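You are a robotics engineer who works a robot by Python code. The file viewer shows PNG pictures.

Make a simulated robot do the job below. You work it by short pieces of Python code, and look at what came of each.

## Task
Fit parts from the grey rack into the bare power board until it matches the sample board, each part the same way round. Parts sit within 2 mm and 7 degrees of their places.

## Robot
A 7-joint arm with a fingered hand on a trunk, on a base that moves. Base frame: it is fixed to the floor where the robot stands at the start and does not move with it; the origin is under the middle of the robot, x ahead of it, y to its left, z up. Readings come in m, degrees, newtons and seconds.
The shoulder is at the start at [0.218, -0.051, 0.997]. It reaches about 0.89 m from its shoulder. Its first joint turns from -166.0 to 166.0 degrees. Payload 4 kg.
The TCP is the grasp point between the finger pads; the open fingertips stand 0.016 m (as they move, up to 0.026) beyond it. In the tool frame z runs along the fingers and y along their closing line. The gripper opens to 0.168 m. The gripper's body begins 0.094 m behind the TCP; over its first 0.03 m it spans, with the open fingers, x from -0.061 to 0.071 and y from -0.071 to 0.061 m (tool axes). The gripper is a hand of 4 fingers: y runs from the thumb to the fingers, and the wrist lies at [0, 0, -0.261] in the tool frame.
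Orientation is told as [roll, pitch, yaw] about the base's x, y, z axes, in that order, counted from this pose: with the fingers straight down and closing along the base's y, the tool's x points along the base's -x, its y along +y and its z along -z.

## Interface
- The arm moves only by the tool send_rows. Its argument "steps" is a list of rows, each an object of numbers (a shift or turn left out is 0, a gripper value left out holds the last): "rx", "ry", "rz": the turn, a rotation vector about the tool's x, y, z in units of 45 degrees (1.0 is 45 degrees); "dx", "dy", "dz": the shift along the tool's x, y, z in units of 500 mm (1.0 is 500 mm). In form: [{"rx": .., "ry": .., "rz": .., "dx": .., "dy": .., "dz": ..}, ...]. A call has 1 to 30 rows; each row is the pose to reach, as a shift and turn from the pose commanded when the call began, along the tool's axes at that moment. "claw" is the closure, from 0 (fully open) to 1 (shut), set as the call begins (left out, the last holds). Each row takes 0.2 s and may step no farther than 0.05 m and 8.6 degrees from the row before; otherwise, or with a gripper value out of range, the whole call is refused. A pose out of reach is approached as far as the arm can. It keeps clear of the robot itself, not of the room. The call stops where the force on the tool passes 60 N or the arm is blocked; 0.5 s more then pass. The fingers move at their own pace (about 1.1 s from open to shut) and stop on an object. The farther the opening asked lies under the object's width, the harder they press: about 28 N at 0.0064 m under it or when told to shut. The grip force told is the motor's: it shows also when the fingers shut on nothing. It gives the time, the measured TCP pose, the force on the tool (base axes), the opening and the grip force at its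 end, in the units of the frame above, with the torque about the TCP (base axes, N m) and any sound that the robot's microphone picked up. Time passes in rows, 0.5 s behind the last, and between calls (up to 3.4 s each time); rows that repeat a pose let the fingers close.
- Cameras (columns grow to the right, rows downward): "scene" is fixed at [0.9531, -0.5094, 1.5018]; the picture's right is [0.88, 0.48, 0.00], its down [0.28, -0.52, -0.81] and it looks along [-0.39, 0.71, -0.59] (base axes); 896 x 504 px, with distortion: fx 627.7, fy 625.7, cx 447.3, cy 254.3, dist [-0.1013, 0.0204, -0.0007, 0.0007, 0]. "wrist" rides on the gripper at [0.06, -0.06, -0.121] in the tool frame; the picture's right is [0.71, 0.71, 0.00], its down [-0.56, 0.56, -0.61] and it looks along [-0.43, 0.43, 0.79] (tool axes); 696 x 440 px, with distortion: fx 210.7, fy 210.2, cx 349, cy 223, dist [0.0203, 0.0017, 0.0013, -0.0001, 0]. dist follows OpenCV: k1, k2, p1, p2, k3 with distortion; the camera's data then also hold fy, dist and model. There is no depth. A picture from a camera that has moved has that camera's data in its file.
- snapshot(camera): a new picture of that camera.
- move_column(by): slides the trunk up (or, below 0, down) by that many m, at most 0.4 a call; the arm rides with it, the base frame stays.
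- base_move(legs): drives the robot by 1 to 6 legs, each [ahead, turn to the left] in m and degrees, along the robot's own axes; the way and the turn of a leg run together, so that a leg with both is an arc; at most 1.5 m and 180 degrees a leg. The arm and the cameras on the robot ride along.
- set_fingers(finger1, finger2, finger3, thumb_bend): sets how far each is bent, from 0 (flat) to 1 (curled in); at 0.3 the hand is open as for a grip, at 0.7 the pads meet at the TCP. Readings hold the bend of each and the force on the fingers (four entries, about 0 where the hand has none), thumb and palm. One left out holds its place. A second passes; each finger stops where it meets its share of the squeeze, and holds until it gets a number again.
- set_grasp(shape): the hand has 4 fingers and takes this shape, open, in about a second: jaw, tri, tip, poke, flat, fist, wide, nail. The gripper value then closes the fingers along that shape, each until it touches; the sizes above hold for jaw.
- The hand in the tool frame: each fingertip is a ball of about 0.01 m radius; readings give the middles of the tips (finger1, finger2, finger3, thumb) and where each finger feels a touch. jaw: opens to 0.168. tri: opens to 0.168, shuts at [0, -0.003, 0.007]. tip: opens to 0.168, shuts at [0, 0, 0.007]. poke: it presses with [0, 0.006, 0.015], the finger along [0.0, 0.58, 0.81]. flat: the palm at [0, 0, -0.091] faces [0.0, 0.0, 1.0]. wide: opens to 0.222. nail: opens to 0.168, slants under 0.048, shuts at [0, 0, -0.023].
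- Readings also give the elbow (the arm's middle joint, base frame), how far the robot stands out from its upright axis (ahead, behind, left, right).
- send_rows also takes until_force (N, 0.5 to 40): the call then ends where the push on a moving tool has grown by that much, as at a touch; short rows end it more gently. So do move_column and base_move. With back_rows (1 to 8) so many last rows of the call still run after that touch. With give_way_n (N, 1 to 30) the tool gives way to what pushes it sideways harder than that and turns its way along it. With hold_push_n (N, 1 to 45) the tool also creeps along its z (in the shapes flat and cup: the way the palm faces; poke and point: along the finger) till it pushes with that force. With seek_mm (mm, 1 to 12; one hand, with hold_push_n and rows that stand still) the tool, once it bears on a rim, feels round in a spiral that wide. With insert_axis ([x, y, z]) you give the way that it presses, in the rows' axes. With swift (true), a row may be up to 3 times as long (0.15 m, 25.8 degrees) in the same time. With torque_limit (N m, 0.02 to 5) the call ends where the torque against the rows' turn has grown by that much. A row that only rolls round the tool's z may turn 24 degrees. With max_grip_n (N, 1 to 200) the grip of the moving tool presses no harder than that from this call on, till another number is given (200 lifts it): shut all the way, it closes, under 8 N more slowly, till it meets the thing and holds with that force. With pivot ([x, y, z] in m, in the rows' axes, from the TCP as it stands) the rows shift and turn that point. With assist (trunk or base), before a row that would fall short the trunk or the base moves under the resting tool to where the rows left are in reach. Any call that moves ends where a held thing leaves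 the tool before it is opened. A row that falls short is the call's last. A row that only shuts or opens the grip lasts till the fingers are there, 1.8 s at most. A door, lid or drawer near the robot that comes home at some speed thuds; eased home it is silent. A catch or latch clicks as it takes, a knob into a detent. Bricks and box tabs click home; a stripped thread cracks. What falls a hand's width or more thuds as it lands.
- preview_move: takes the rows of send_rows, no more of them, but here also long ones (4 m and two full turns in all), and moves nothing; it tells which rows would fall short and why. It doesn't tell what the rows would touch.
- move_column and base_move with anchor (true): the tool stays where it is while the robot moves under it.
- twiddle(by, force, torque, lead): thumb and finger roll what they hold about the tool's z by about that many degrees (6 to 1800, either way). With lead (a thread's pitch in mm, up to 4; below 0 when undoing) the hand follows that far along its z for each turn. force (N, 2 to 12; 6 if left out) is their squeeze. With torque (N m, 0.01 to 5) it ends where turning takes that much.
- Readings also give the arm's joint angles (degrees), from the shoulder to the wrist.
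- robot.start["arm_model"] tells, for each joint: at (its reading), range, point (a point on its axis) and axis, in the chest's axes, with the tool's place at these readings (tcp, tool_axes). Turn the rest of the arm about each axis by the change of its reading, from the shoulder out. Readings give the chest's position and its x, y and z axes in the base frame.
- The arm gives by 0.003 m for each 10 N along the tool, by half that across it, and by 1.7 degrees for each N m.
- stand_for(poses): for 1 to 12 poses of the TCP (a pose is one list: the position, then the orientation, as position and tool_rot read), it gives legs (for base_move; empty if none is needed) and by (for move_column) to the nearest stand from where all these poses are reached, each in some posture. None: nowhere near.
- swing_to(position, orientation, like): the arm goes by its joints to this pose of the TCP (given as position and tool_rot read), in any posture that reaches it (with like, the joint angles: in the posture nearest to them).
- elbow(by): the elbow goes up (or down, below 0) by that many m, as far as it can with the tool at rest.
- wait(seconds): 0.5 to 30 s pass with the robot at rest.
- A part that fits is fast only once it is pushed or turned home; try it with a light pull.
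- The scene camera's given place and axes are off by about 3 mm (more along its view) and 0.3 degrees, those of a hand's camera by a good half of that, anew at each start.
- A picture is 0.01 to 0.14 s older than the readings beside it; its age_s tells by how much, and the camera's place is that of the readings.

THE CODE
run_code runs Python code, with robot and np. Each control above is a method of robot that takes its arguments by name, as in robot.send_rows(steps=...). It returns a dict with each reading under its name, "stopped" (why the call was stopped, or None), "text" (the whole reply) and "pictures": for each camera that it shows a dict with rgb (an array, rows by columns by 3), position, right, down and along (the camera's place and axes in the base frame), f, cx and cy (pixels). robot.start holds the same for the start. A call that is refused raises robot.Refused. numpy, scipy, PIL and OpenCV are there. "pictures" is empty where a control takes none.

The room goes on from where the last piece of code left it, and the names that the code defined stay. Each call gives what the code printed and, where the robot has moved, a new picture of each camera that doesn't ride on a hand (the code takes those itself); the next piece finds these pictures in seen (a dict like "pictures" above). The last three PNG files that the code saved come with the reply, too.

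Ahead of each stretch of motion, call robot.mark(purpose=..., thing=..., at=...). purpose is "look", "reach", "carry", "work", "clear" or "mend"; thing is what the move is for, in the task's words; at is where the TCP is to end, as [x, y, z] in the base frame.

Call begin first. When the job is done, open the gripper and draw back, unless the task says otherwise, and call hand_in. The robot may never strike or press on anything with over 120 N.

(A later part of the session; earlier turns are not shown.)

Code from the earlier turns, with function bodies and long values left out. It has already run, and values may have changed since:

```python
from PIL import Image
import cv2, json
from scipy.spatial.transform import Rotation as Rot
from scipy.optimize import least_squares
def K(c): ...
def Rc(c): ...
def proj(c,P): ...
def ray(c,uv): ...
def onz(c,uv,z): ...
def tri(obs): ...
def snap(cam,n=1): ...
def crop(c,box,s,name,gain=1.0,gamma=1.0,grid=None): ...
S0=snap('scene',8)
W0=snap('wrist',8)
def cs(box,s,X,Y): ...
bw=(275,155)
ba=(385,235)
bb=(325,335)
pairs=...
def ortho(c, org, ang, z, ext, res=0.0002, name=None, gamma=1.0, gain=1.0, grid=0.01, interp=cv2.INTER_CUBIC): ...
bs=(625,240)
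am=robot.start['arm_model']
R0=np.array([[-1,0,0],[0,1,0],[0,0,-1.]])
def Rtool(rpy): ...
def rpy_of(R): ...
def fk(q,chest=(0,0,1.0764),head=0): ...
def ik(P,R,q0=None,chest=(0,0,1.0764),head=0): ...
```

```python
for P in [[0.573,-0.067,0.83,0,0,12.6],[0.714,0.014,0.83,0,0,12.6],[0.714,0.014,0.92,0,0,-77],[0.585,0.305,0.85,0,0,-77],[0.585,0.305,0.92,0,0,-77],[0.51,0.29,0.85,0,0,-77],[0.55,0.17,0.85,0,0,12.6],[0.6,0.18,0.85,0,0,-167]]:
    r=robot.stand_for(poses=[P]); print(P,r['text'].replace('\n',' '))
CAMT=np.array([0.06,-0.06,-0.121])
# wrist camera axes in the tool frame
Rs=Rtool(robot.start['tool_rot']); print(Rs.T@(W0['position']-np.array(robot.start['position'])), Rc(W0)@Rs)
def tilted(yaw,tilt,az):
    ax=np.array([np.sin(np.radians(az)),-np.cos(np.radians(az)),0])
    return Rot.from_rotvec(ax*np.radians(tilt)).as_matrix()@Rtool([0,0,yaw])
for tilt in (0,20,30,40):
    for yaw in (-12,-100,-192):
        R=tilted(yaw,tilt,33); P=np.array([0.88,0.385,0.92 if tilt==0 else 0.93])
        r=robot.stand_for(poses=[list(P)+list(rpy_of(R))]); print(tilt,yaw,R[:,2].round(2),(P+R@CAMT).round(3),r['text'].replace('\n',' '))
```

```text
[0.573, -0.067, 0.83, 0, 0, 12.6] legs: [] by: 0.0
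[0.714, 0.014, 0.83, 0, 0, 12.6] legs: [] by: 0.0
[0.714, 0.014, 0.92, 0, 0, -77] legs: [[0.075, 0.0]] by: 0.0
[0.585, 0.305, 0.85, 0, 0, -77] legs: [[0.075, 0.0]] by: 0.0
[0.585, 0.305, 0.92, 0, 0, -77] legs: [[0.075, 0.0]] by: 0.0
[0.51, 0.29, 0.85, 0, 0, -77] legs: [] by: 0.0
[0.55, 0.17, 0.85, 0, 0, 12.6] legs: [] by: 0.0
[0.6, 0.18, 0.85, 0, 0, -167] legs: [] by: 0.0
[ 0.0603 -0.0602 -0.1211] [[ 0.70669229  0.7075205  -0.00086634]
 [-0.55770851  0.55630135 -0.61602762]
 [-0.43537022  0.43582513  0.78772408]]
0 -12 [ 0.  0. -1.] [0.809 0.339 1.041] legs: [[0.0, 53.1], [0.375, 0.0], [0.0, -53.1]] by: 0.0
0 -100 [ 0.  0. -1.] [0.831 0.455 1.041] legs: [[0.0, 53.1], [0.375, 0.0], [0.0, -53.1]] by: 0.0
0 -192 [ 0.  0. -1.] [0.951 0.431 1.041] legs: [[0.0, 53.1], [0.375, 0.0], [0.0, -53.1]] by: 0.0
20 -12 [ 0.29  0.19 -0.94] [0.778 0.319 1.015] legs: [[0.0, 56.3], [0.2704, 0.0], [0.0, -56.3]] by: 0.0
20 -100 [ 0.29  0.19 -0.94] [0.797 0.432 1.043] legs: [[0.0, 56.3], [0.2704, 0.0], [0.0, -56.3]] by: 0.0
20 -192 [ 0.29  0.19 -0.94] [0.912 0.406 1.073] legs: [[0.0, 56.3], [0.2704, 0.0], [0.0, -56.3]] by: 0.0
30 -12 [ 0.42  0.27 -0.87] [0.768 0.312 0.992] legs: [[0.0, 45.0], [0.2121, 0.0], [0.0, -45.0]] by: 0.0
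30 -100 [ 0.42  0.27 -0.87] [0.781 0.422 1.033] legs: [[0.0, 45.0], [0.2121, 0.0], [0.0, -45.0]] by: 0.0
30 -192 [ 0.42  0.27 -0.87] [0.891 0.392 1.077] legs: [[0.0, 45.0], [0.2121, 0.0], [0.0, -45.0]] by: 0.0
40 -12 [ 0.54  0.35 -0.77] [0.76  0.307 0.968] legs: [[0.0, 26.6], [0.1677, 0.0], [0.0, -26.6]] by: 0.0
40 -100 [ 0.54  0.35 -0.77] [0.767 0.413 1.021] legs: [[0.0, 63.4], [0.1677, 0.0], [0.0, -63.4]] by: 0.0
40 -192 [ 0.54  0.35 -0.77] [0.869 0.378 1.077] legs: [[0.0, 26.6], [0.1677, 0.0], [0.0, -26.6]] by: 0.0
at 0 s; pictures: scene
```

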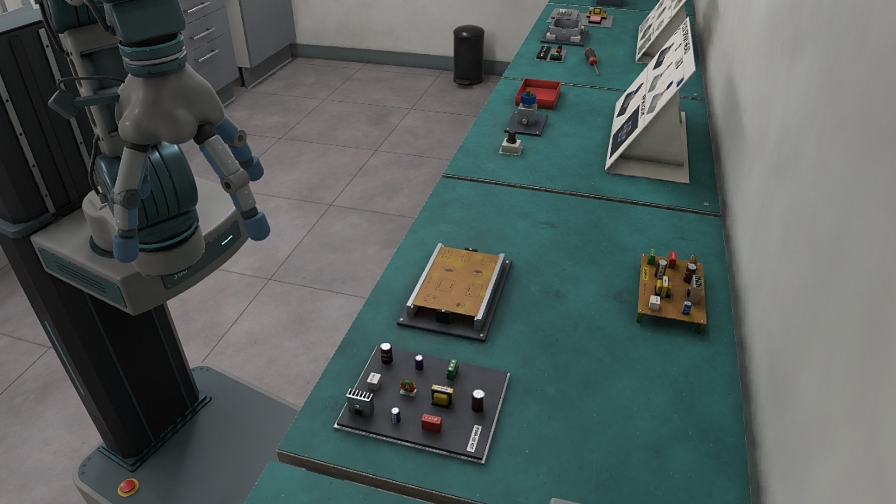

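```python
def show(r,keys=('stopped','time','position','tool_rot','ft_force','ft_torque','finger_gap','gripper_force','bend','finger forces','fingertips','joint angles','chest position')):
    print({k:r.get(k) for k in keys})
robot.mark(purpose='reach',thing='parts on the grey rack and the power board',at=[0.507,-0.134,1.146])
r=robot.base_move(legs=[[0.08,0]]); print(r['text'])
r=robot.set_grasp(shape='tip'); print(r['text'])
last=r
W1=snap('wrist',8); S1=snap('scene',4)
crop(W1,(0,0,696,440),2,'c.png')
crop(S1,(50,0,450,350),3,'a.png',gamma=0.8)
```

```text
time: 1.5
position: [0.5062, -0.1331, 1.146]
tool_rot: [0.0, 0.0, 0.0]
ft_force: [0.2, 0.0, -0.4]
ft_torque: [-0.01, 0.0, -0.01]
finger_gap: 0.1679
gripper_force: 0.0
shape: jaw
bend: [0.3, 0.3, 0.3, 0.3]
finger forces: [0.0, 0.1, 0.0, 0.0, 0.1, 0.1]
fingertips: [[0.0926, -0.0003, 0.0069], [0.0002, 0.0927, 0.0057], [-0.0934, 0.0002, 0.0068], [0.0002, -0.0934, 0.0071]]
joint angles: [17.9, 3.5, -19.9, 102.8, 0.0, 97.1, -111.4]
elbow: [0.2476, -0.0327, 1.3375]
trunk travel left (down, up): [-0.561, 0.029]
robot x, y, heading: [0.0803, 0.0022, 0.1]
stands out: [0.532, 0.255, 0.267, 0.267]
chest position: [0.0788, -0.0003, 1.0768]
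chest axes: [[1.0, 0.0, 0.0003], [0.0, 1.0, 0.0], [-0.0003, 0.0, 1.0]]
time: 2.4
position: [0.5064, -0.1331, 1.1459]
tool_rot: [0.0, 0.0, 0.0]
ft_force: [-0.5, -0.2, -0.2]
ft_torque: [-0.01, 0.01, 0.0]
finger_gap: 0.1679
gripper_force: 0.1
shape: tip
bend: [0.06, 0.3, 0.06, 0.3]
finger forces: [0.0, 0.0, 0.1, 0.0, 0.0, 0.0]
fingertips: [[0.1222, -0.0002, -0.0112], [0.0002, 0.0927, 0.0057], [-0.1222, 0.0001, -0.0106], [0.0002, -0.0934, 0.0071]]
joint angles: [17.9, 3.5, -19.9, 102.8, 0.0, 97.1, -111.4]
elbow: [0.2476, -0.0327, 1.3375]
trunk travel left (down, up): [-0.561, 0.029]
robot x, y, heading: [0.0801, 0.0022, 0.1]
stands out: [0.563, 0.255, 0.267, 0.267]
chest position: [0.0789, -0.0003, 1.0768]
chest axes: [[1.0, 0.0, 0.0], [0.0, 1.0, 0.0], [0.0, 0.0, 1.0]]
at 2 s; pictures: scene, c.png, a.png
```

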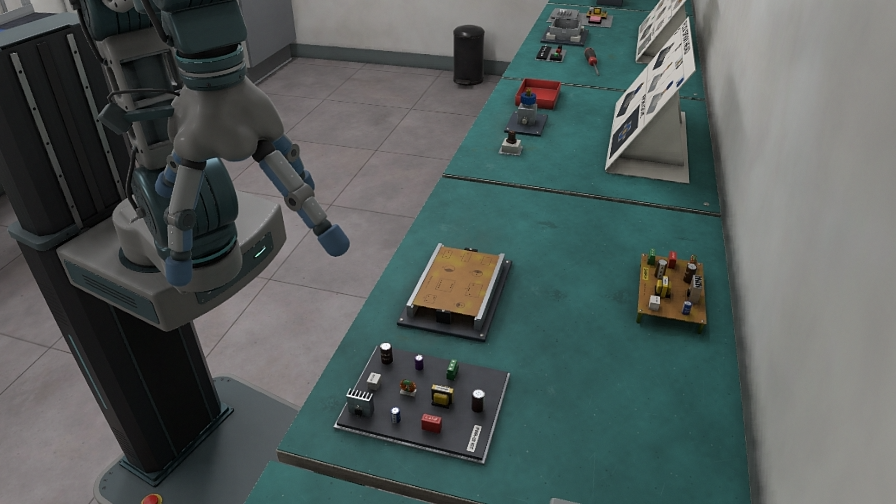

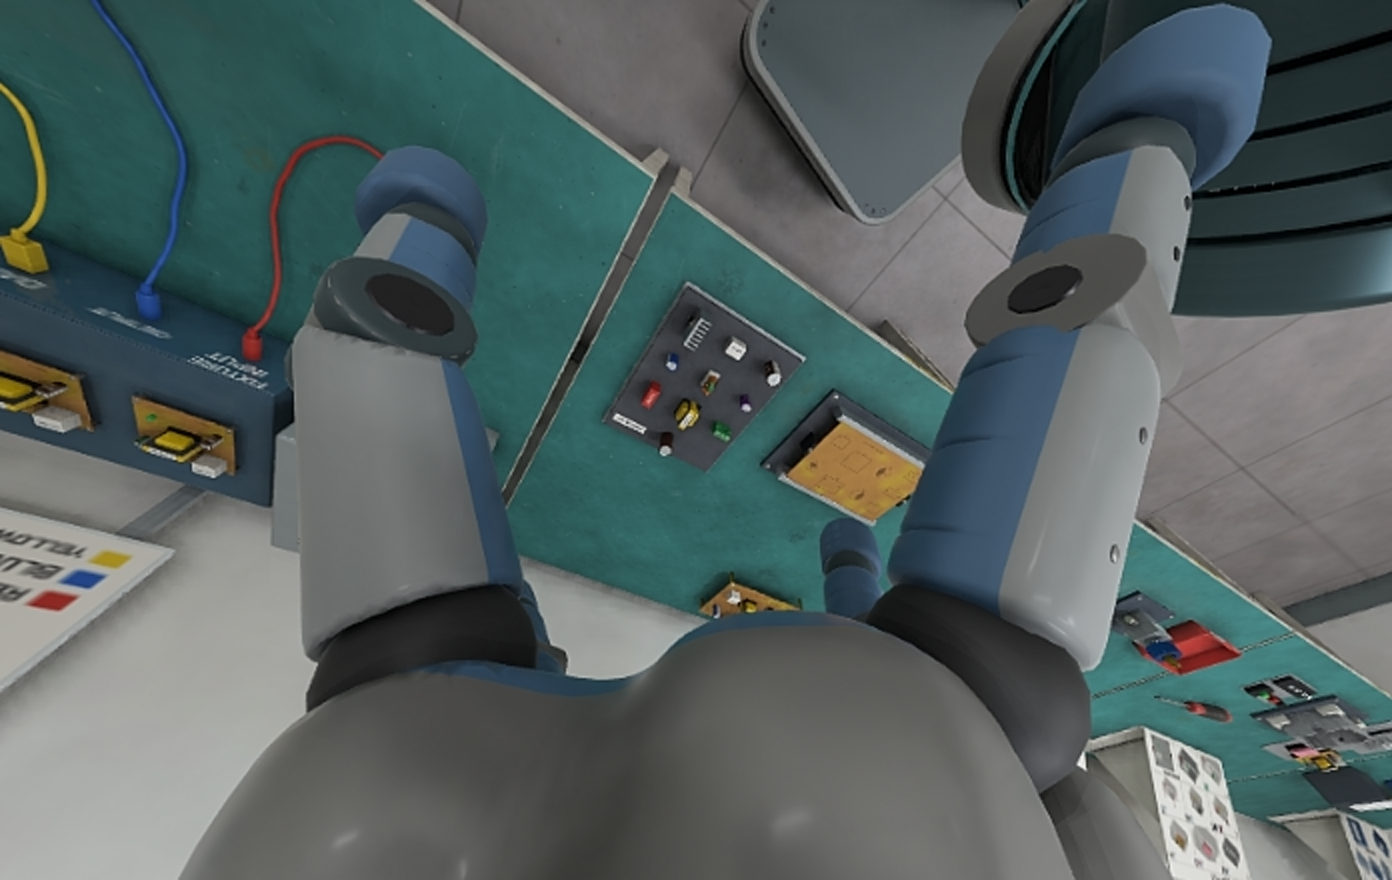

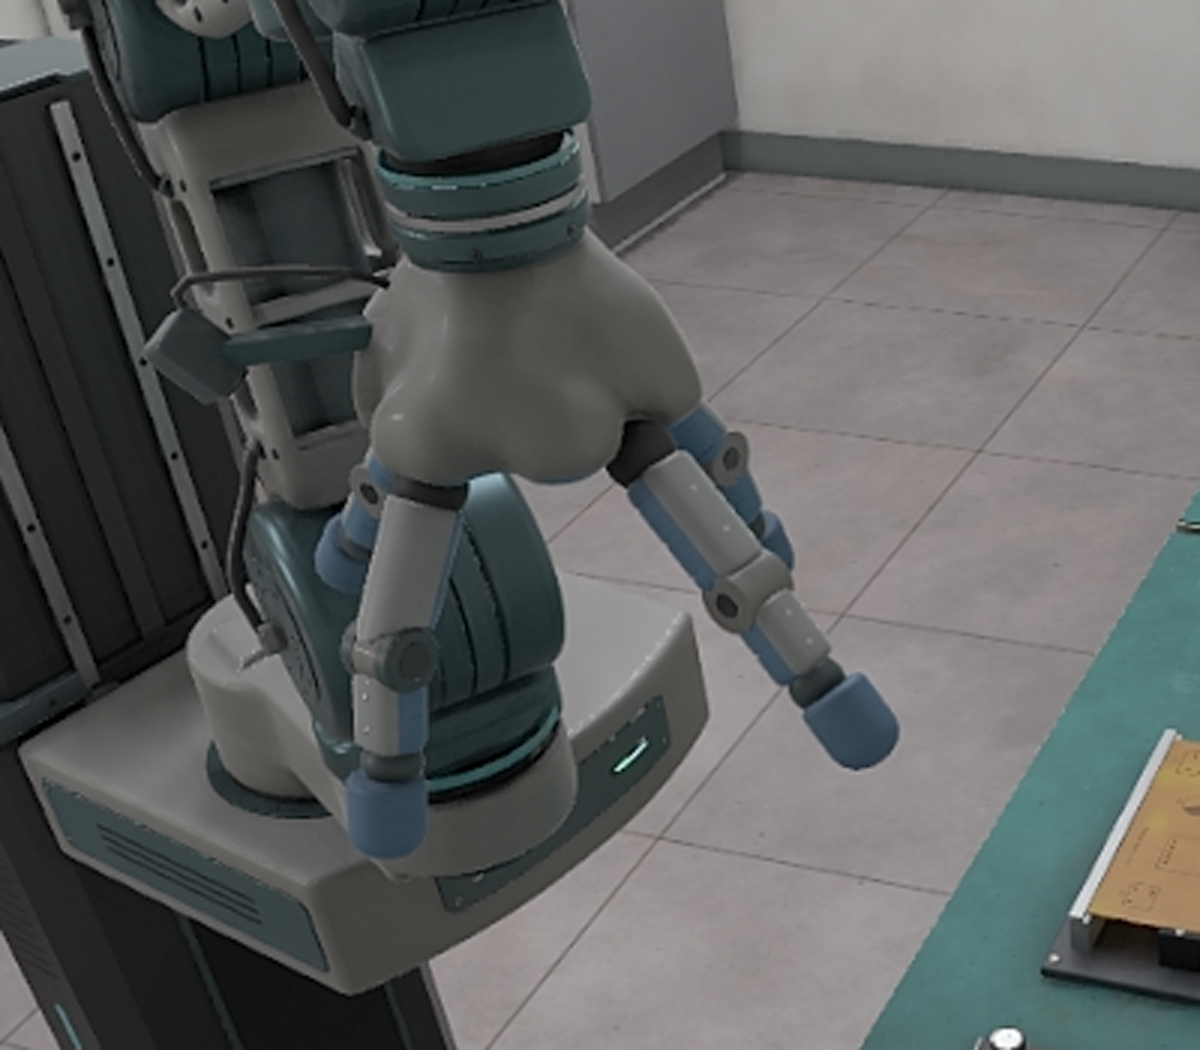

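```python
from scipy.spatial.transform import Slerp
from scipy.interpolate import PchipInterpolator
cmdP=np.array([0.5065,-0.1331,1.146]); cmdR=Rtool([0,0,0])
LOG=[]
def rows_for(poses):
    out=[]
    for P,R in poses:
        d=cmdR.T@(np.array(P)-cmdP)/0.5
        rv=Rot.from_matrix(cmdR.T@R).as_rotvec()/(np.pi/4)
        out.append(dict(dx=float(d[0]),dy=float(d[1]),dz=float(d[2]),rx=float(rv[0]),ry=float(rv[1]),rz=float(rv[2])))
    return out
def path(wps,vmax=0.04,wmax=7.5,nmin=2,ease=True):
    # wps: list of (P,R); smooth path from the commanded pose
    Ps=np.array([cmdP]+[np.array(w[0],float) for w in wps]); Rs=[cmdR]+[w[1] for w in wps]
    seg=[max(np.linalg.norm(Ps[i+1]-Ps[i])/vmax,np.degrees(Rot.from_matrix(Rs[i].T@Rs[i+1]).magnitude())/wmax,1e-3) for i in range(len(wps))]
    s=np.r_[0,np.cumsum(seg)]
    fP=PchipInterpolator(s,Ps) if len(wps)>1 else (lambda t:Ps[0]+np.outer(t/s[-1],Ps[1]-Ps[0]))
    sl=Slerp(s,Rot.from_matrix(np.array(Rs)))
    n=max(nmin,int(np.ceil(s[-1]))+(2 if ease and s[-1]>1 else 0))
    while True:
        w=np.ones(n)
        if ease and n>=4: w[0]=w[-1]=0.35; w[1]=w[-2]=0.8
        t=np.clip(np.cumsum(w)/w.sum()*s[-1],0,s[-1])
        PP=fP(t);RR=sl(t).as_matrix()
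        st=np.linalg.norm(np.diff(np.vstack([cmdP,PP]),axis=0),axis=1).max()
        if st<0.049: break
        n+=1
    return list(zip(PP,RR))
def send(poses,**kw):
    global cmdP,cmdR,last
    r=robot.send_rows(steps=rows_for(poses),**kw)
    cmdP,cmdR=np.array(poses[-1][0],float),poses[-1][1]
    last=r; LOG.append((cmdP.copy(),cmdR.copy(),{k:v for k,v in r.items() if k!='pictures'}))
    return r
def go(wps,vmax=0.04,wmax=7.5,nmin=2,**kw):
    return send(path(wps,vmax,wmax,nmin),**kw)
def prev(poses): print(robot.preview_move(steps=rows_for(poses))['text'])
Rl=tilted(-62,47,28)
tgt=np.array([0.885,0.39,0.85])
Pl=tgt-Rl@(CAMT+0.165*np.array([-0.068,0.068,0.993]))
print(Pl,rpy_of(Rl),Pl+Rl@CAMT)
for f in [(0.122,0,-0.011),(-0.122,0,-0.011),(0,-0.035,0.012),(0,0.035,0.012),(0,-0.07,-0.04)]: print((Pl+Rl@np.array(f)).round(3))
pp=path([((0.70,0.20,1.03),tilted(-45,28,28)),(Pl,Rl)])
print(len(pp)); prev(pp)
```

```text
[0.90960759 0.34783732 0.91489565] [ 4.70000000e+01 -1.27222187e-14 -6.20000000e+01] [0.76717378 0.34005812 0.95353623]
[0.845 0.452 0.922]
[0.96  0.236 0.922]
[0.896 0.341 0.881]
[0.938 0.363 0.932]
[0.842 0.312 0.891]
20
every row is in reach
fingertips at the last pose, as now bent (base frame): [[0.845, 0.452, 0.922], [0.97, 0.38, 0.978], [0.96, 0.236, 0.922], [0.858, 0.321, 0.842]]
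at 2 s; pictures: scene
```

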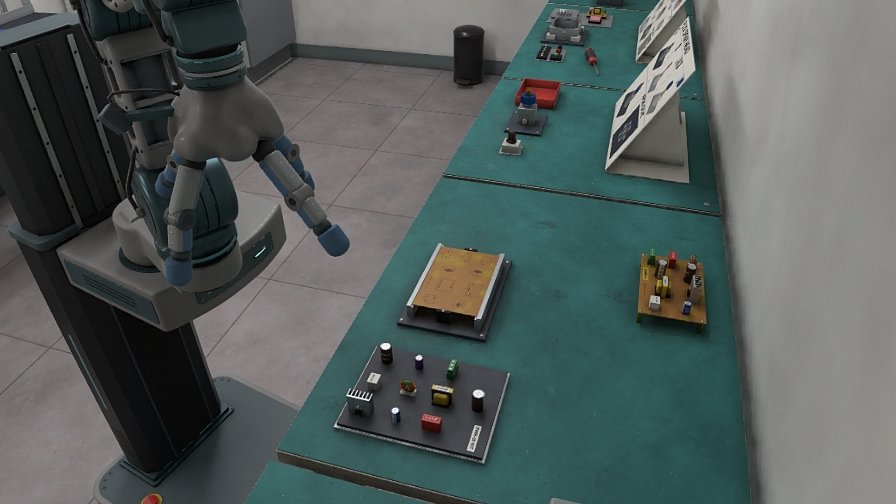

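```python
Pl=Pl+np.array([-0.004,0,0.01])
robot.mark(purpose='look',thing='sample board',at=[float(x) for x in Pl])
r=go([((0.70,0.20,1.03),tilted(-45,28,28)),(Pl,Rl)],claw=0.75); show(r); print(Pl)
W2=snap('wrist',12); S2=snap('scene',2)
crop(W2,(0,0,696,440),2,'c.png')
```

```text
{'stopped': None, 'time': 8.6, 'position': [0.905, 0.3487, 0.9234], 'tool_rot': [46.8, -0.2, -62.1], 'ft_force': [0.2, 0.1, 0.2], 'ft_torque': [0.02, -0.02, -0.02], 'finger_gap': 0.0417, 'gripper_force': 0.0, 'bend': [0.04, 0.6, 0.04, 0.6], 'finger forces': [0.0, 0.1, 0.1, 0.0, 0.0, 0.1], 'fingertips': [[0.1244, 0.0002, -0.0128], [0.0002, 0.0307, 0.0064], [-0.1241, 0.0001, -0.0128], [-0.0001, -0.0309, 0.0072]], 'joint angles': [23.6, -61.1, 80.6, 14.6, 9.0, 38.2, 0.9], 'chest position': [0.0795, 0.0007, 1.0855]}
[0.90560759 0.34783732 0.92489565]
at 9 s; pictures: scene, c.png
```

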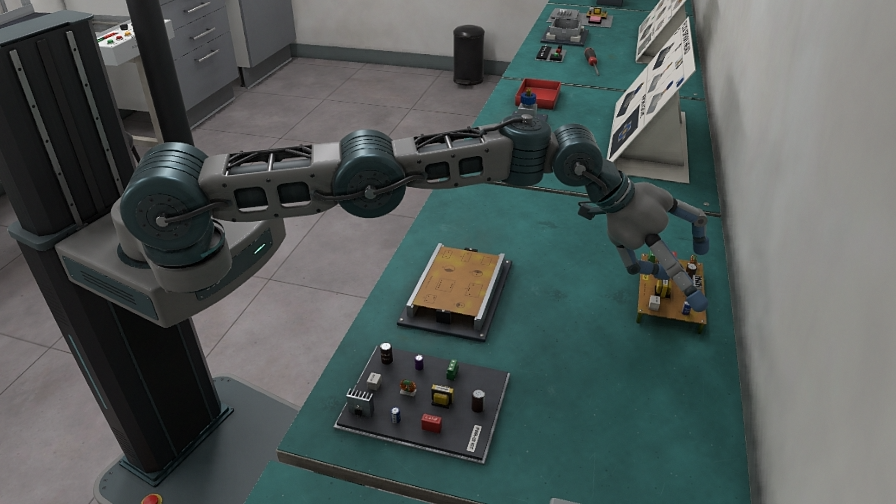

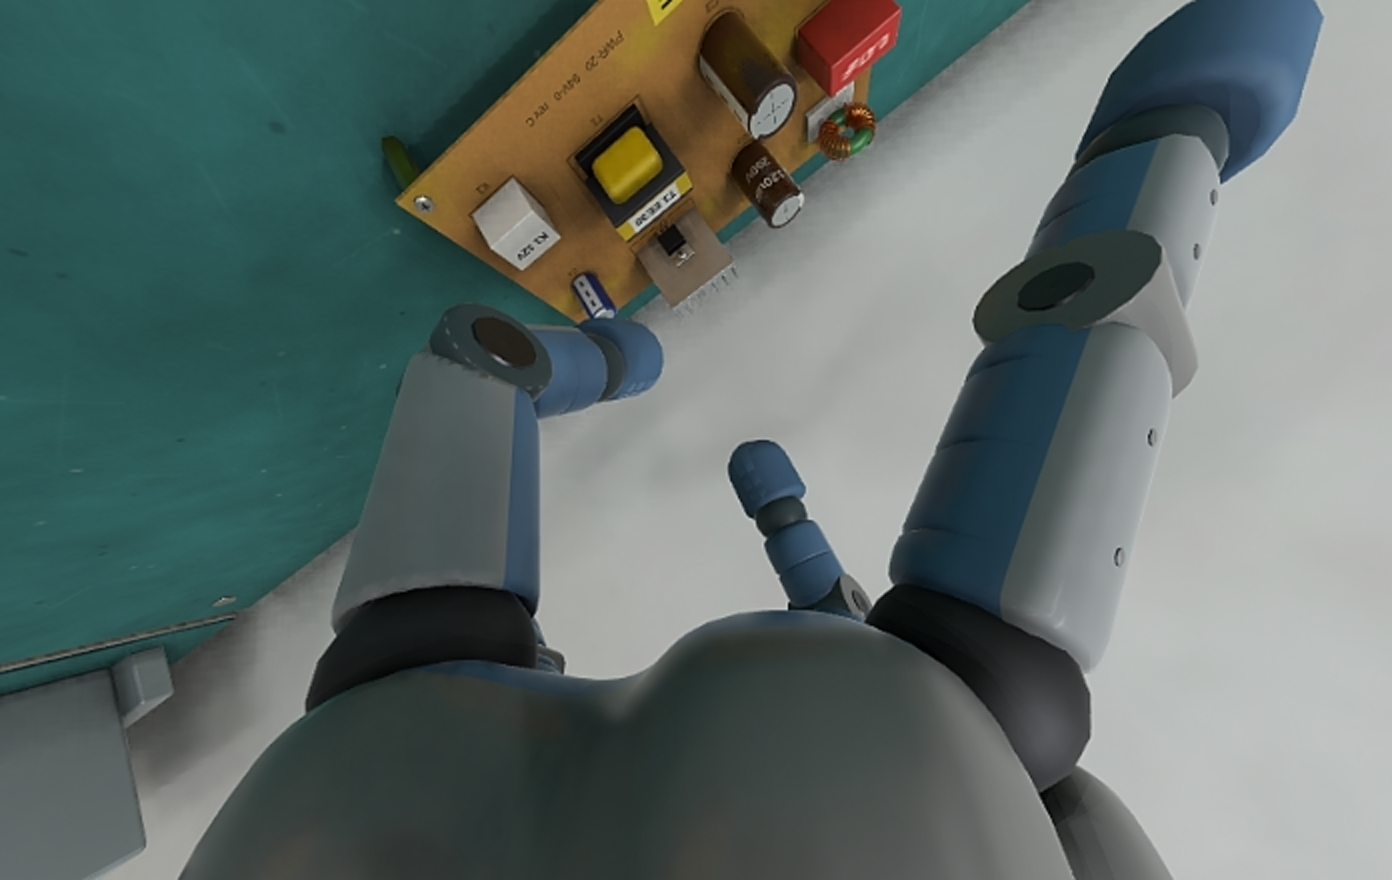

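```python
def virt(c,target,span,px=1000,name=None,gamma=1.0,gain=1.0,up=(0,0,1),aspect=1.0,ret=False):
    # upright virtual view from the same camera place towards target, span in m at the target
    target=np.array(target,float);d=target-c['position'];L=np.linalg.norm(d);d/=L
    rt=np.cross(d,up);rt/=np.linalg.norm(rt);dn=np.cross(d,rt)
    h=int(px*aspect)
    U,V=np.meshgrid((np.arange(px)-(px-1)/2)*span/px,(np.arange(h)-(h-1)/2)*span/px)
    P=target+U[...,None]*rt+V[...,None]*dn
    uv=proj(c,P.reshape(-1,3)).reshape(h,px,2).astype(np.float32)
    o=cv2.remap(c['rgb'].astype(np.float32),uv[...,0],uv[...,1],cv2.INTER_LANCZOS4)
    o=(255*(np.clip(o*gain,0,255)/255)**gamma).astype(np.uint8).copy()
    if name: Image.fromarray(o).save(name)
    vc=dict(position=c['position'],right=rt,down=dn,along=d,f=L*px/span,fy=L*px/span,cx=(px-1)/2,cy=(h-1)/2,dist=np.zeros(5),rgb=o)
    return vc
v=virt(W2,(0.885,0.385,0.845),0.19,1400,'a.png',gamma=0.75,aspect=0.7)
ortho(W2,(0.894,0.397),12.6,0.83,(-0.07,0.07,-0.1,0.1),name='b.png',gamma=0.8)
```

```text
at 9 s; pictures: a.png, b.png
```

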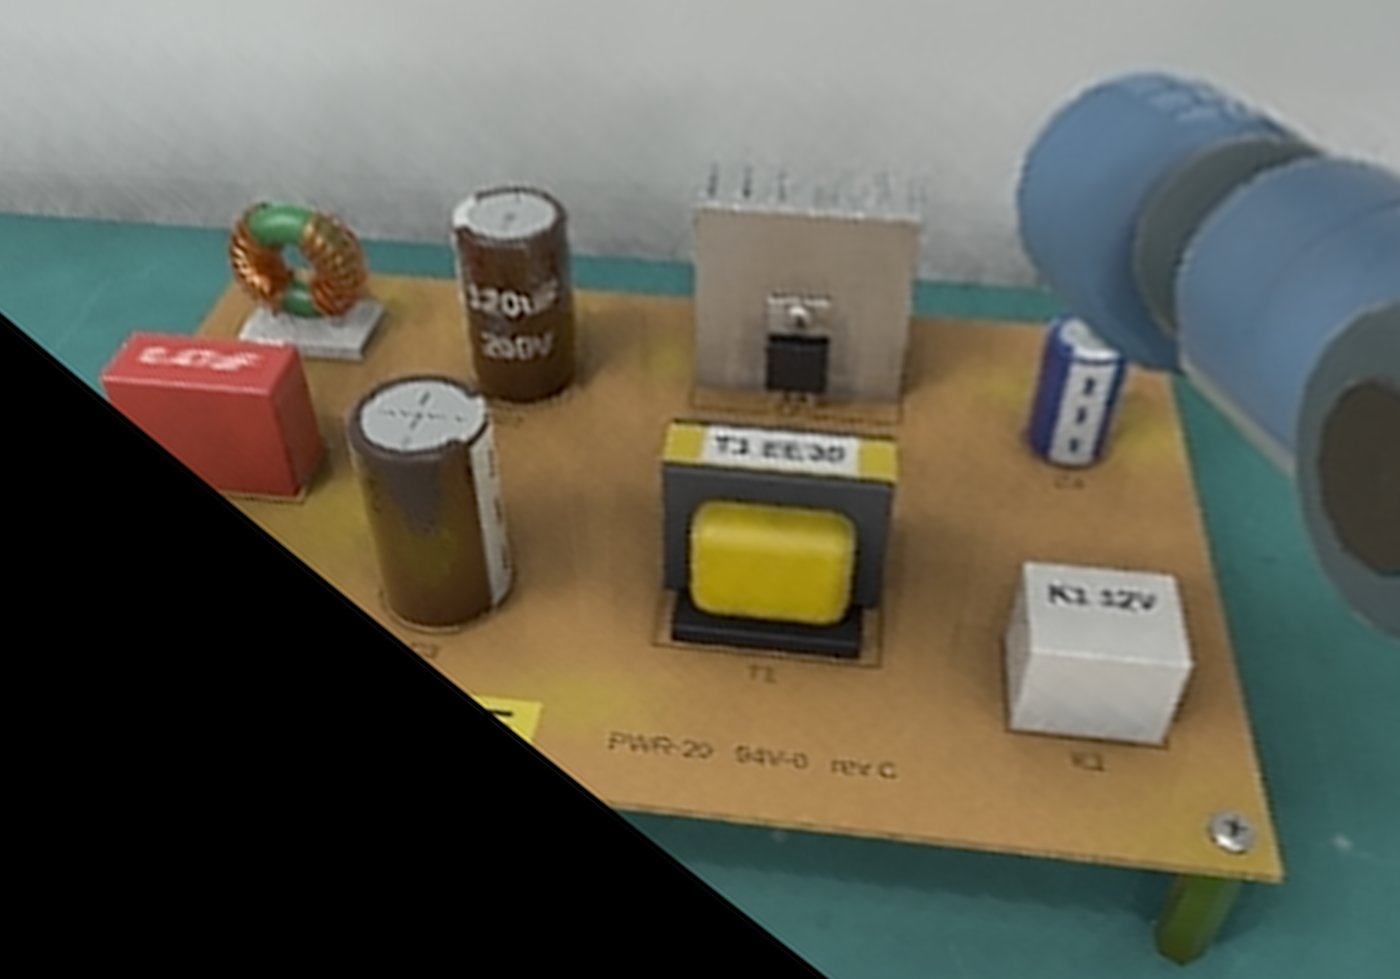

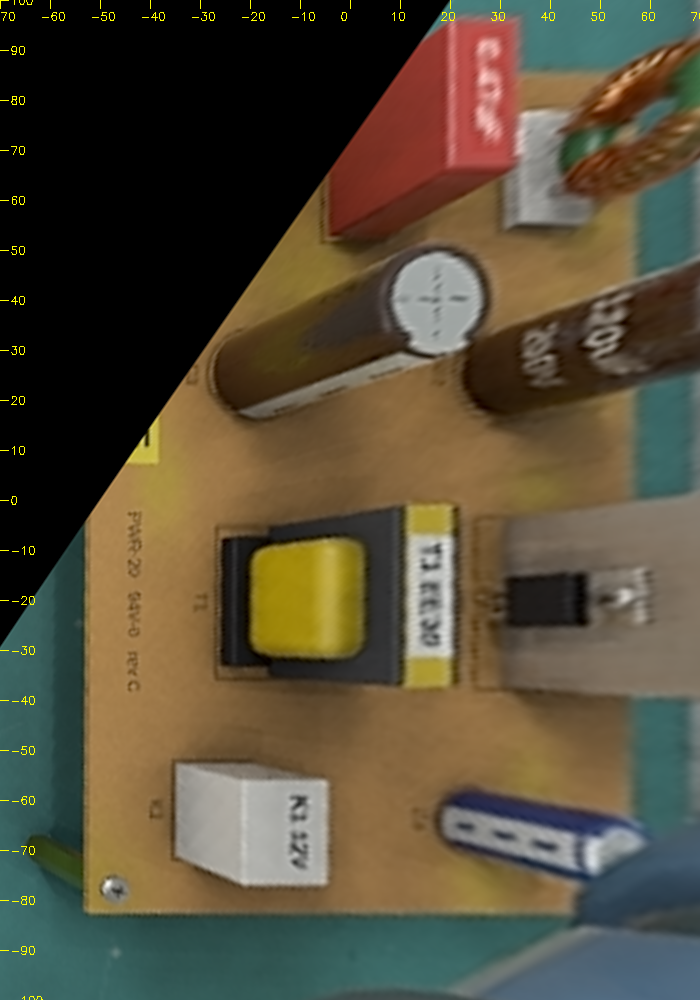

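```python
ANG=12.6
eu=np.array([np.cos(np.radians(ANG)),np.sin(np.radians(ANG)),0]);ev=np.array([-eu[1],eu[0],0]);ez=np.array([0,0,1.])
BO=np.array([0.566,0.232,0.0])
def B(u,v,z): return BO+eu*u/1000+ev*v/1000+ez*z
def toB(P):
    P=np.array(P,float)-BO; return np.stack([P@eu*1000,P@ev*1000,P[...,2]],-1)
def Rpsi(psi): return Rtool([0,0,ANG+psi])
RCT=Rc(W0)@Rtool([0,0,0])
def camat(P,R):
    c=dict(W0);M=RCT@R.T;c.update(position=P+R@CAMT,right=M[0],down=M[1],along=M[2]);return c
foot=dict(green=(-39,66),red=(-3,68),choke=(33,67),c1=(-23,27),c2=(27,28),trafo=(-16,-19),sink=(34,-18),relay=(-29,-60),blue=(22,-61))
im=W2['rgb'].astype(np.uint8).copy()
Pb=B(5,-5,0.885)
c=camat(Pb,Rpsi(-90))
for k,(u,v_) in foot.items():
    x,y=proj(c,B(u,v_,0.834))[0]; cv2.circle(im,(int(x),int(y)),3,(255,0,0),-1); cv2.putText(im,k,(int(x),int(y)),0,0.4,(255,255,0))
cv2.polylines(im,[proj(c,[B(-55,-82,.834),B(55,-82,.834),B(55,88,.834),B(-55,88,.834)]).astype(np.int32)],True,(255,0,255))
Image.fromarray(im).save('a.png')
pp=path([((0.78,0.30,0.96),tilted(-68,30,28)),(Pb,Rpsi(-90))]); prev(pp)
crop(S2,(570,160,740,340),6,'b.png',gamma=0.8)
```

```text
every row is in reach
fingertips at the last pose, as now bent (base frame): [[0.545, 0.349, 0.898], [0.601, 0.235, 0.878], [0.599, 0.107, 0.898], [0.542, 0.222, 0.878]]
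at 9 s; pictures: scene, a.png, b.png
```

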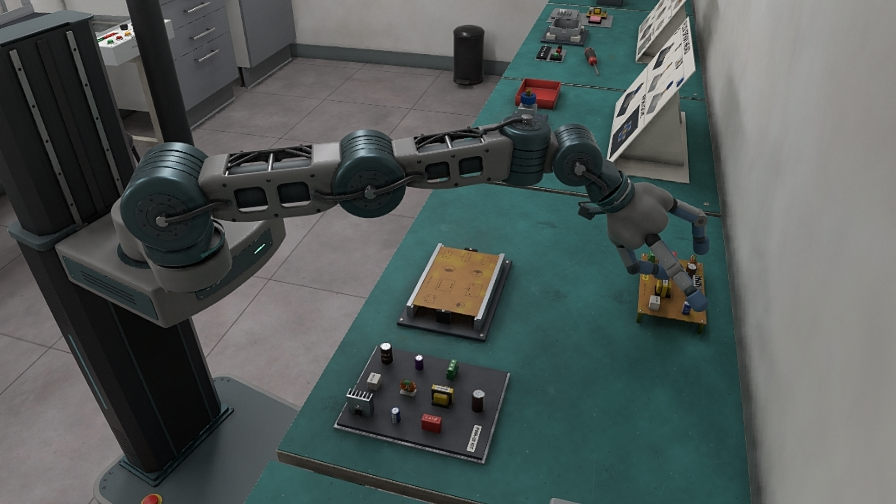

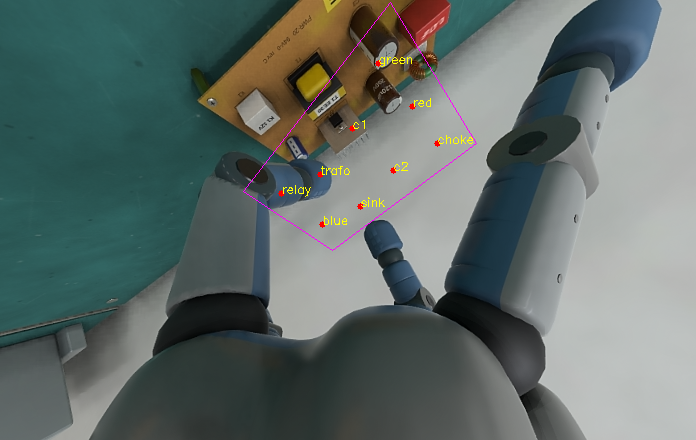

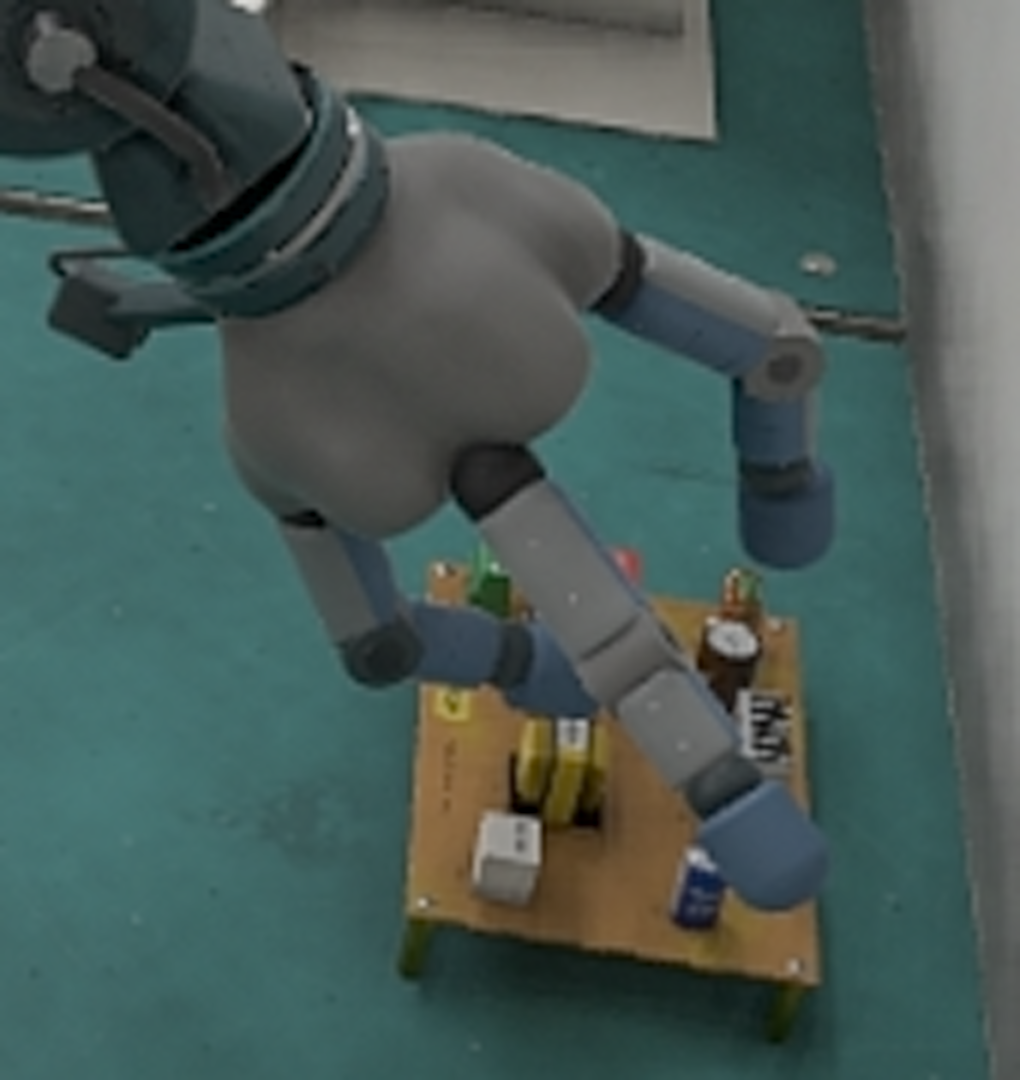

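```python
Pm=np.array([0.845,0.335,0.94]);Rm=tilted(-66,38,28)
print(proj(camat(Pm,Rm),[(0.845,0.455,0.84)]))
robot.mark(purpose='look',thing='sample board and bare power board',at=[float(x) for x in Pb])
r=go([(Pm,Rm)]); show(r)
W3=snap('wrist',12); W3['r']=r
v=virt(W3,(0.875,0.42,0.845),0.19,1400,'a.png',gamma=0.75,aspect=0.7)
r=go([((0.70,0.275,0.94),tilted(-72,18,28)),(Pb,Rpsi(-90))],claw=0.25); show(r); print(Pb)
W4=snap('wrist',12); S4=snap('scene',4); W4['r']=r
crop(W4,(0,0,696,440),2,'c.png')
ortho(W4,BO,ANG,0.834,(-0.08,0.08,-0.11,0.11),name='b.png')
```

```text
[[415.61083166  46.81586598]]
{'stopped': None, 'time': 9.9, 'position': [0.8437, 0.3353, 0.9384], 'tool_rot': [38.2, 2.4, -65.0], 'ft_force': [0.7, -0.5, 0.0], 'ft_torque': [-0.01, 0.01, -0.01], 'finger_gap': 0.0417, 'gripper_force': 0.1, 'bend': [0.04, 0.6, 0.04, 0.6], 'finger forces': [0.0, 0.0, 0.0, 0.0, 0.0, 0.0], 'fingertips': [[0.1244, 0.0002, -0.0128], [0.0002, 0.0307, 0.0064], [-0.1241, 0.0001, -0.0128], [-0.0001, -0.0309, 0.0072]], 'joint angles': [32.8, -74.0, 71.7, 23.2, 12.0, 46.9, 5.5], 'chest position': [0.0797, 0.0008, 1.0859]}
{'stopped': None, 'time': 12.3, 'position': [0.5714, 0.2286, 0.8874], 'tool_rot': [-0.1, -0.2, -77.3], 'ft_force': [-0.1, 0.7, 0.6], 'ft_torque': [0.01, -0.03, -0.04], 'finger_gap': 0.1245, 'gripper_force': 0.0, 'bend': [0.04, 0.4, 0.04, 0.4], 'finger forces': [0.1, 0.1, 0.1, 0.0, 0.0, 0.0], 'fingertips': [[0.1244, 0.0002, -0.0128], [0.0001, 0.072, 0.0065], [-0.1241, 0.0001, -0.0128], [-0.0006, -0.0715, 0.0073]], 'joint angles': [70.3, -116.0, 63.7, 39.7, 0.4, 76.6, 32.6], 'chest position': [0.0784, 0.0002, 1.0951]}
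[0.5719703  0.22821113 0.885     ]
at 12 s; pictures: scene, a.png, c.png, b.png
```

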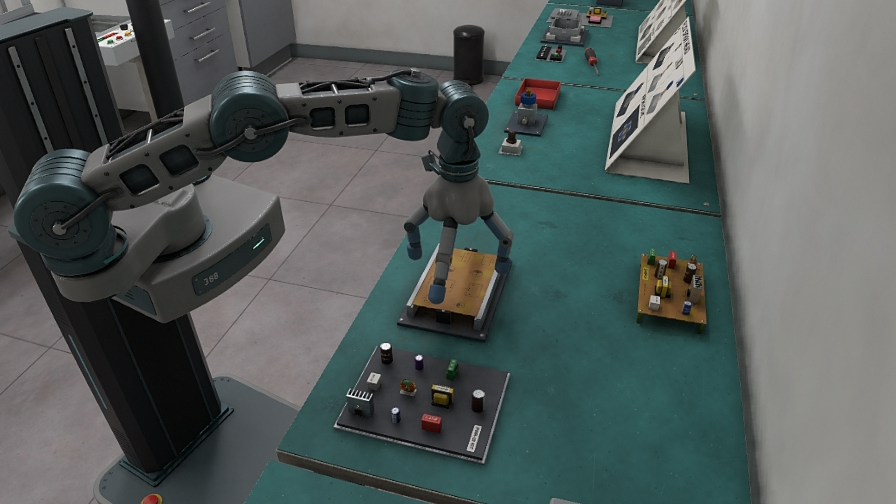

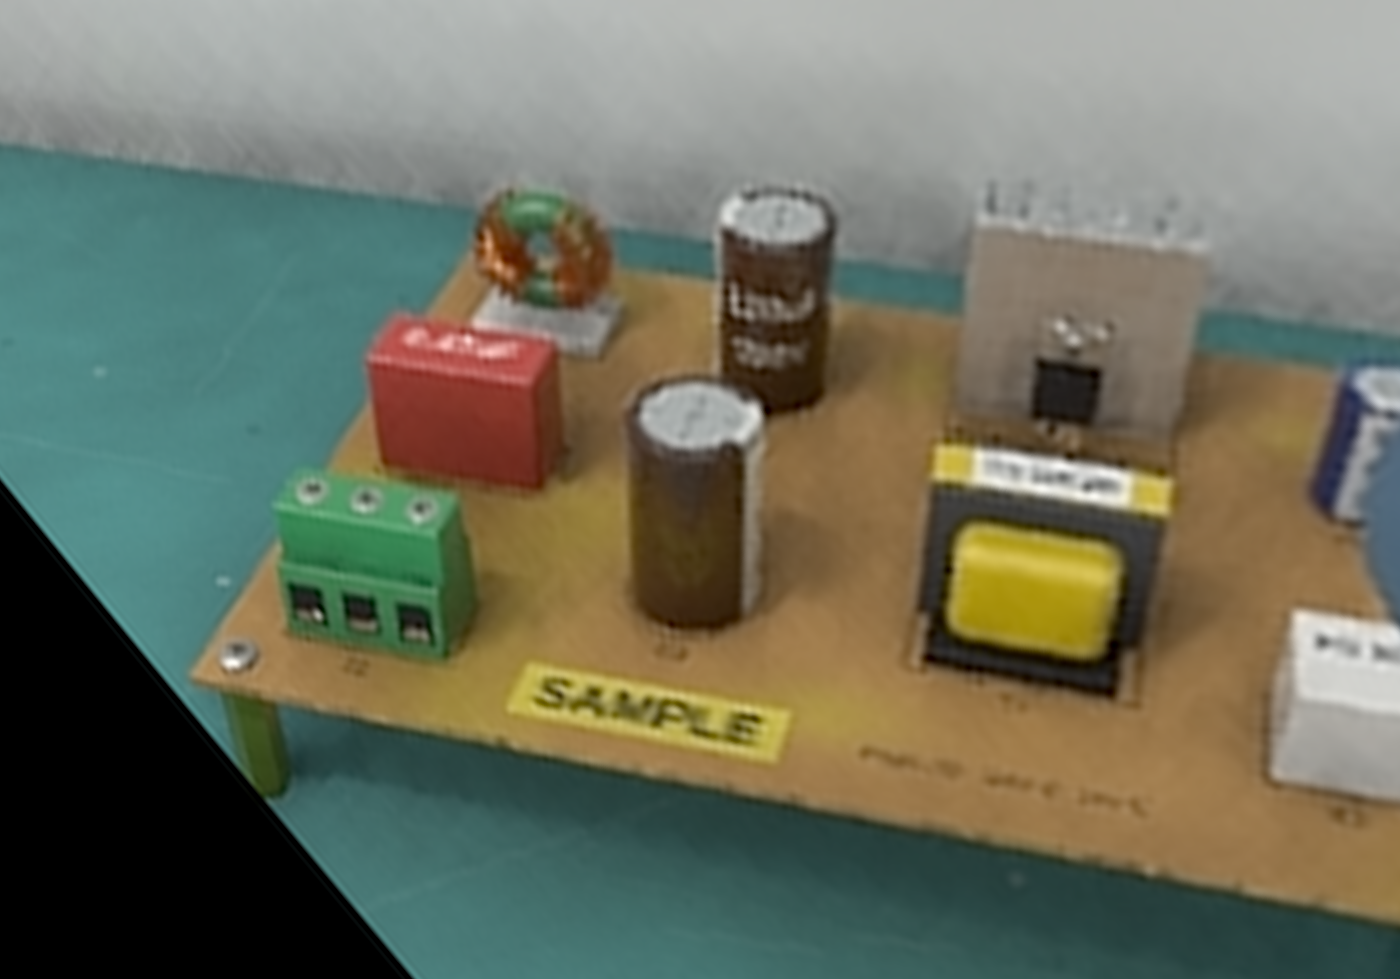

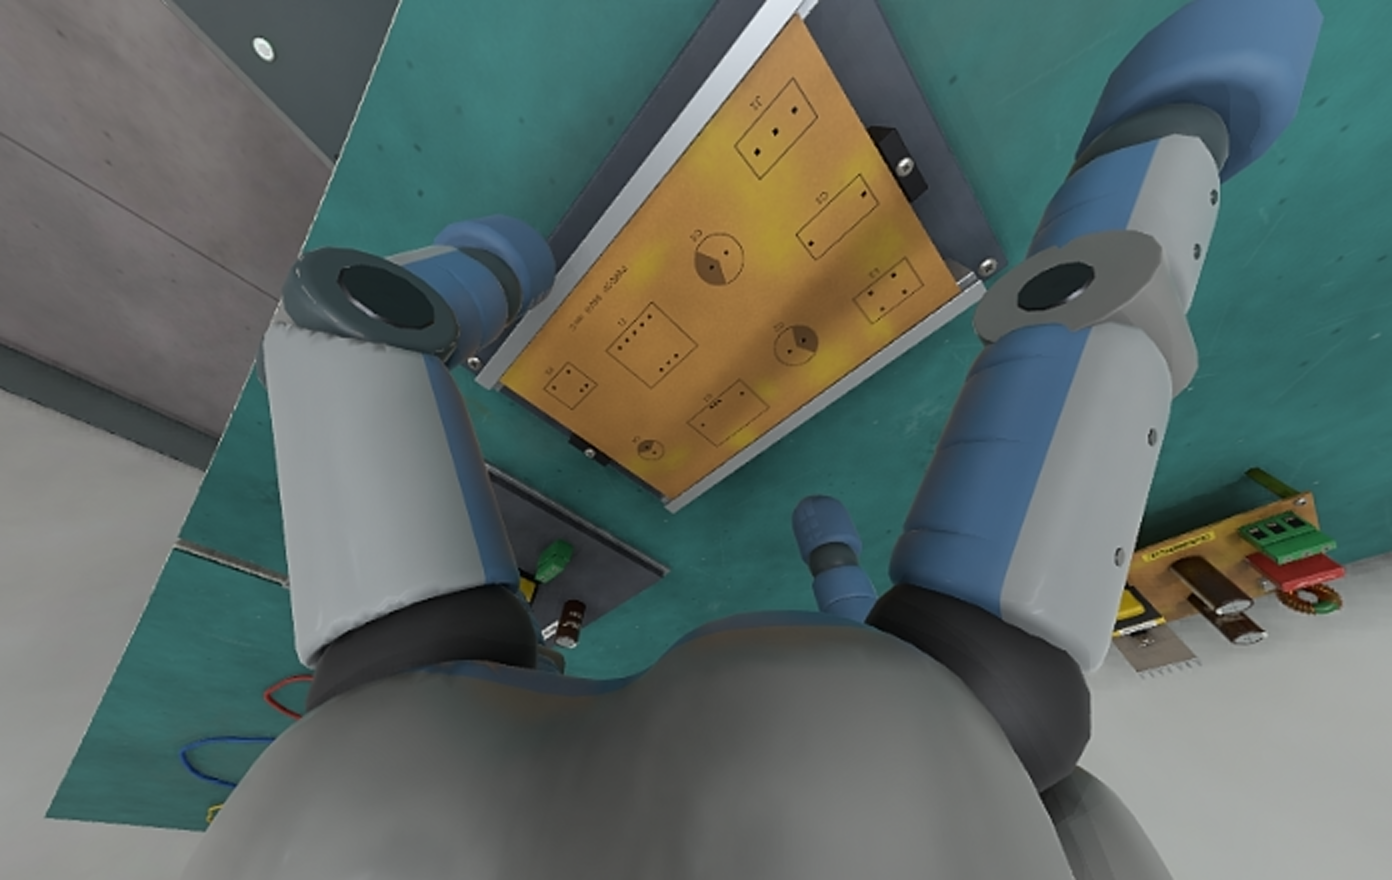

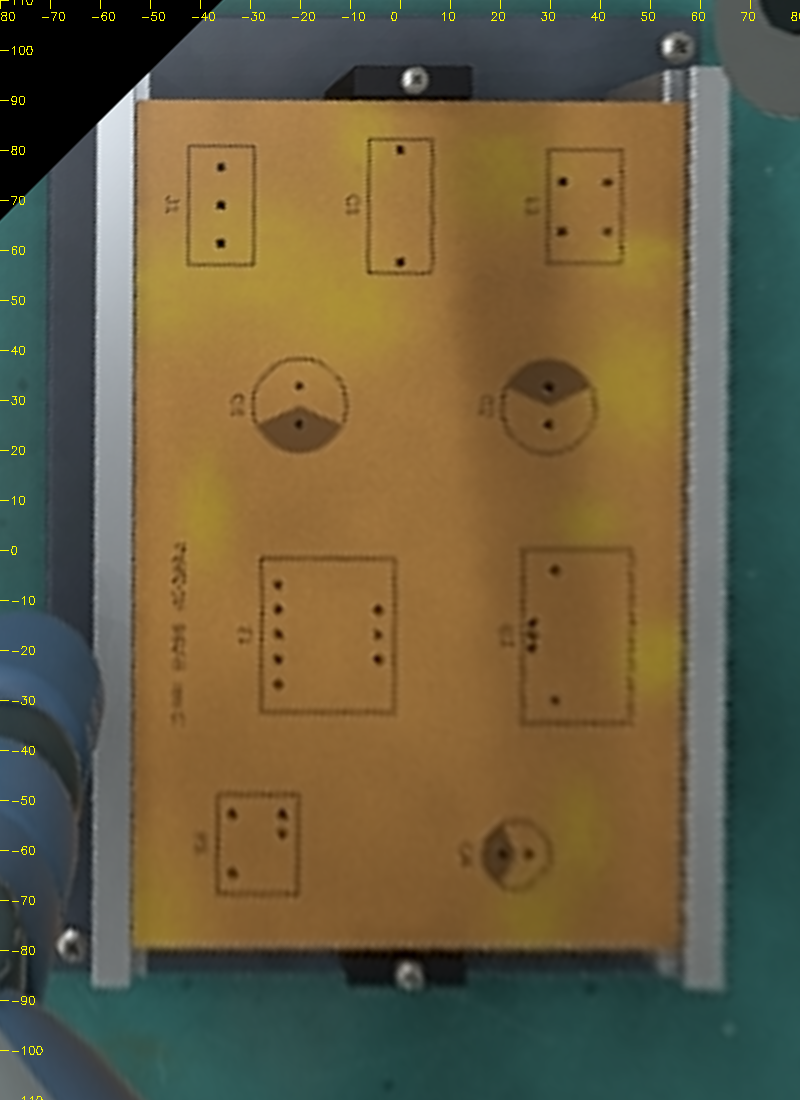

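```python
print(W4['position'],W4['sd'])
for i in range(3):
    w=robot.snapshot(camera='wrist'); q=w['pictures']['wrist']; print(q['position'],q['along'],q['right'],q['age_s'],w['text'],w['taken'])
W4=snap('wrist',16); print(W4['sd'])
def tcp_of(c):
    R=Rc(c).T@RCT
    return c['position']-R@CAMT,R
P,R=tcp_of(W4); print(P,rpy_of(R),cmdP)
ortho(W4,BO,ANG,0.834,(-0.06,0.065,0.01,0.1),res=0.0001,name='a.png',grid=0.005)
ortho(W4,BO,ANG,0.834,(-0.06,0.065,-0.085,0.005),res=0.0001,name='b.png',grid=0.005)
```

```text
[0.499  0.273  1.0073] 5.389880275875211
[0.499  0.273  1.0073] [ 0.5205 -0.3304 -0.7874] [ 0.5342  0.8454 -0.0017] 0.044 taken 
[0.499  0.273  1.0073] [ 0.5205 -0.3304 -0.7874] [ 0.5342  0.8454 -0.0017] 0.044 taken 
[0.499  0.273  1.0073] [ 0.5205 -0.3304 -0.7874] [ 0.5342  0.8454 -0.0017] 0.044 taken 
5.28829289139049
[0.57064929 0.22742342 0.88634482] [ -0.08088015  -0.12330148 -77.25492683] [0.5719703  0.22821113 0.885     ]
at 12 s; pictures: a.png, b.png
```

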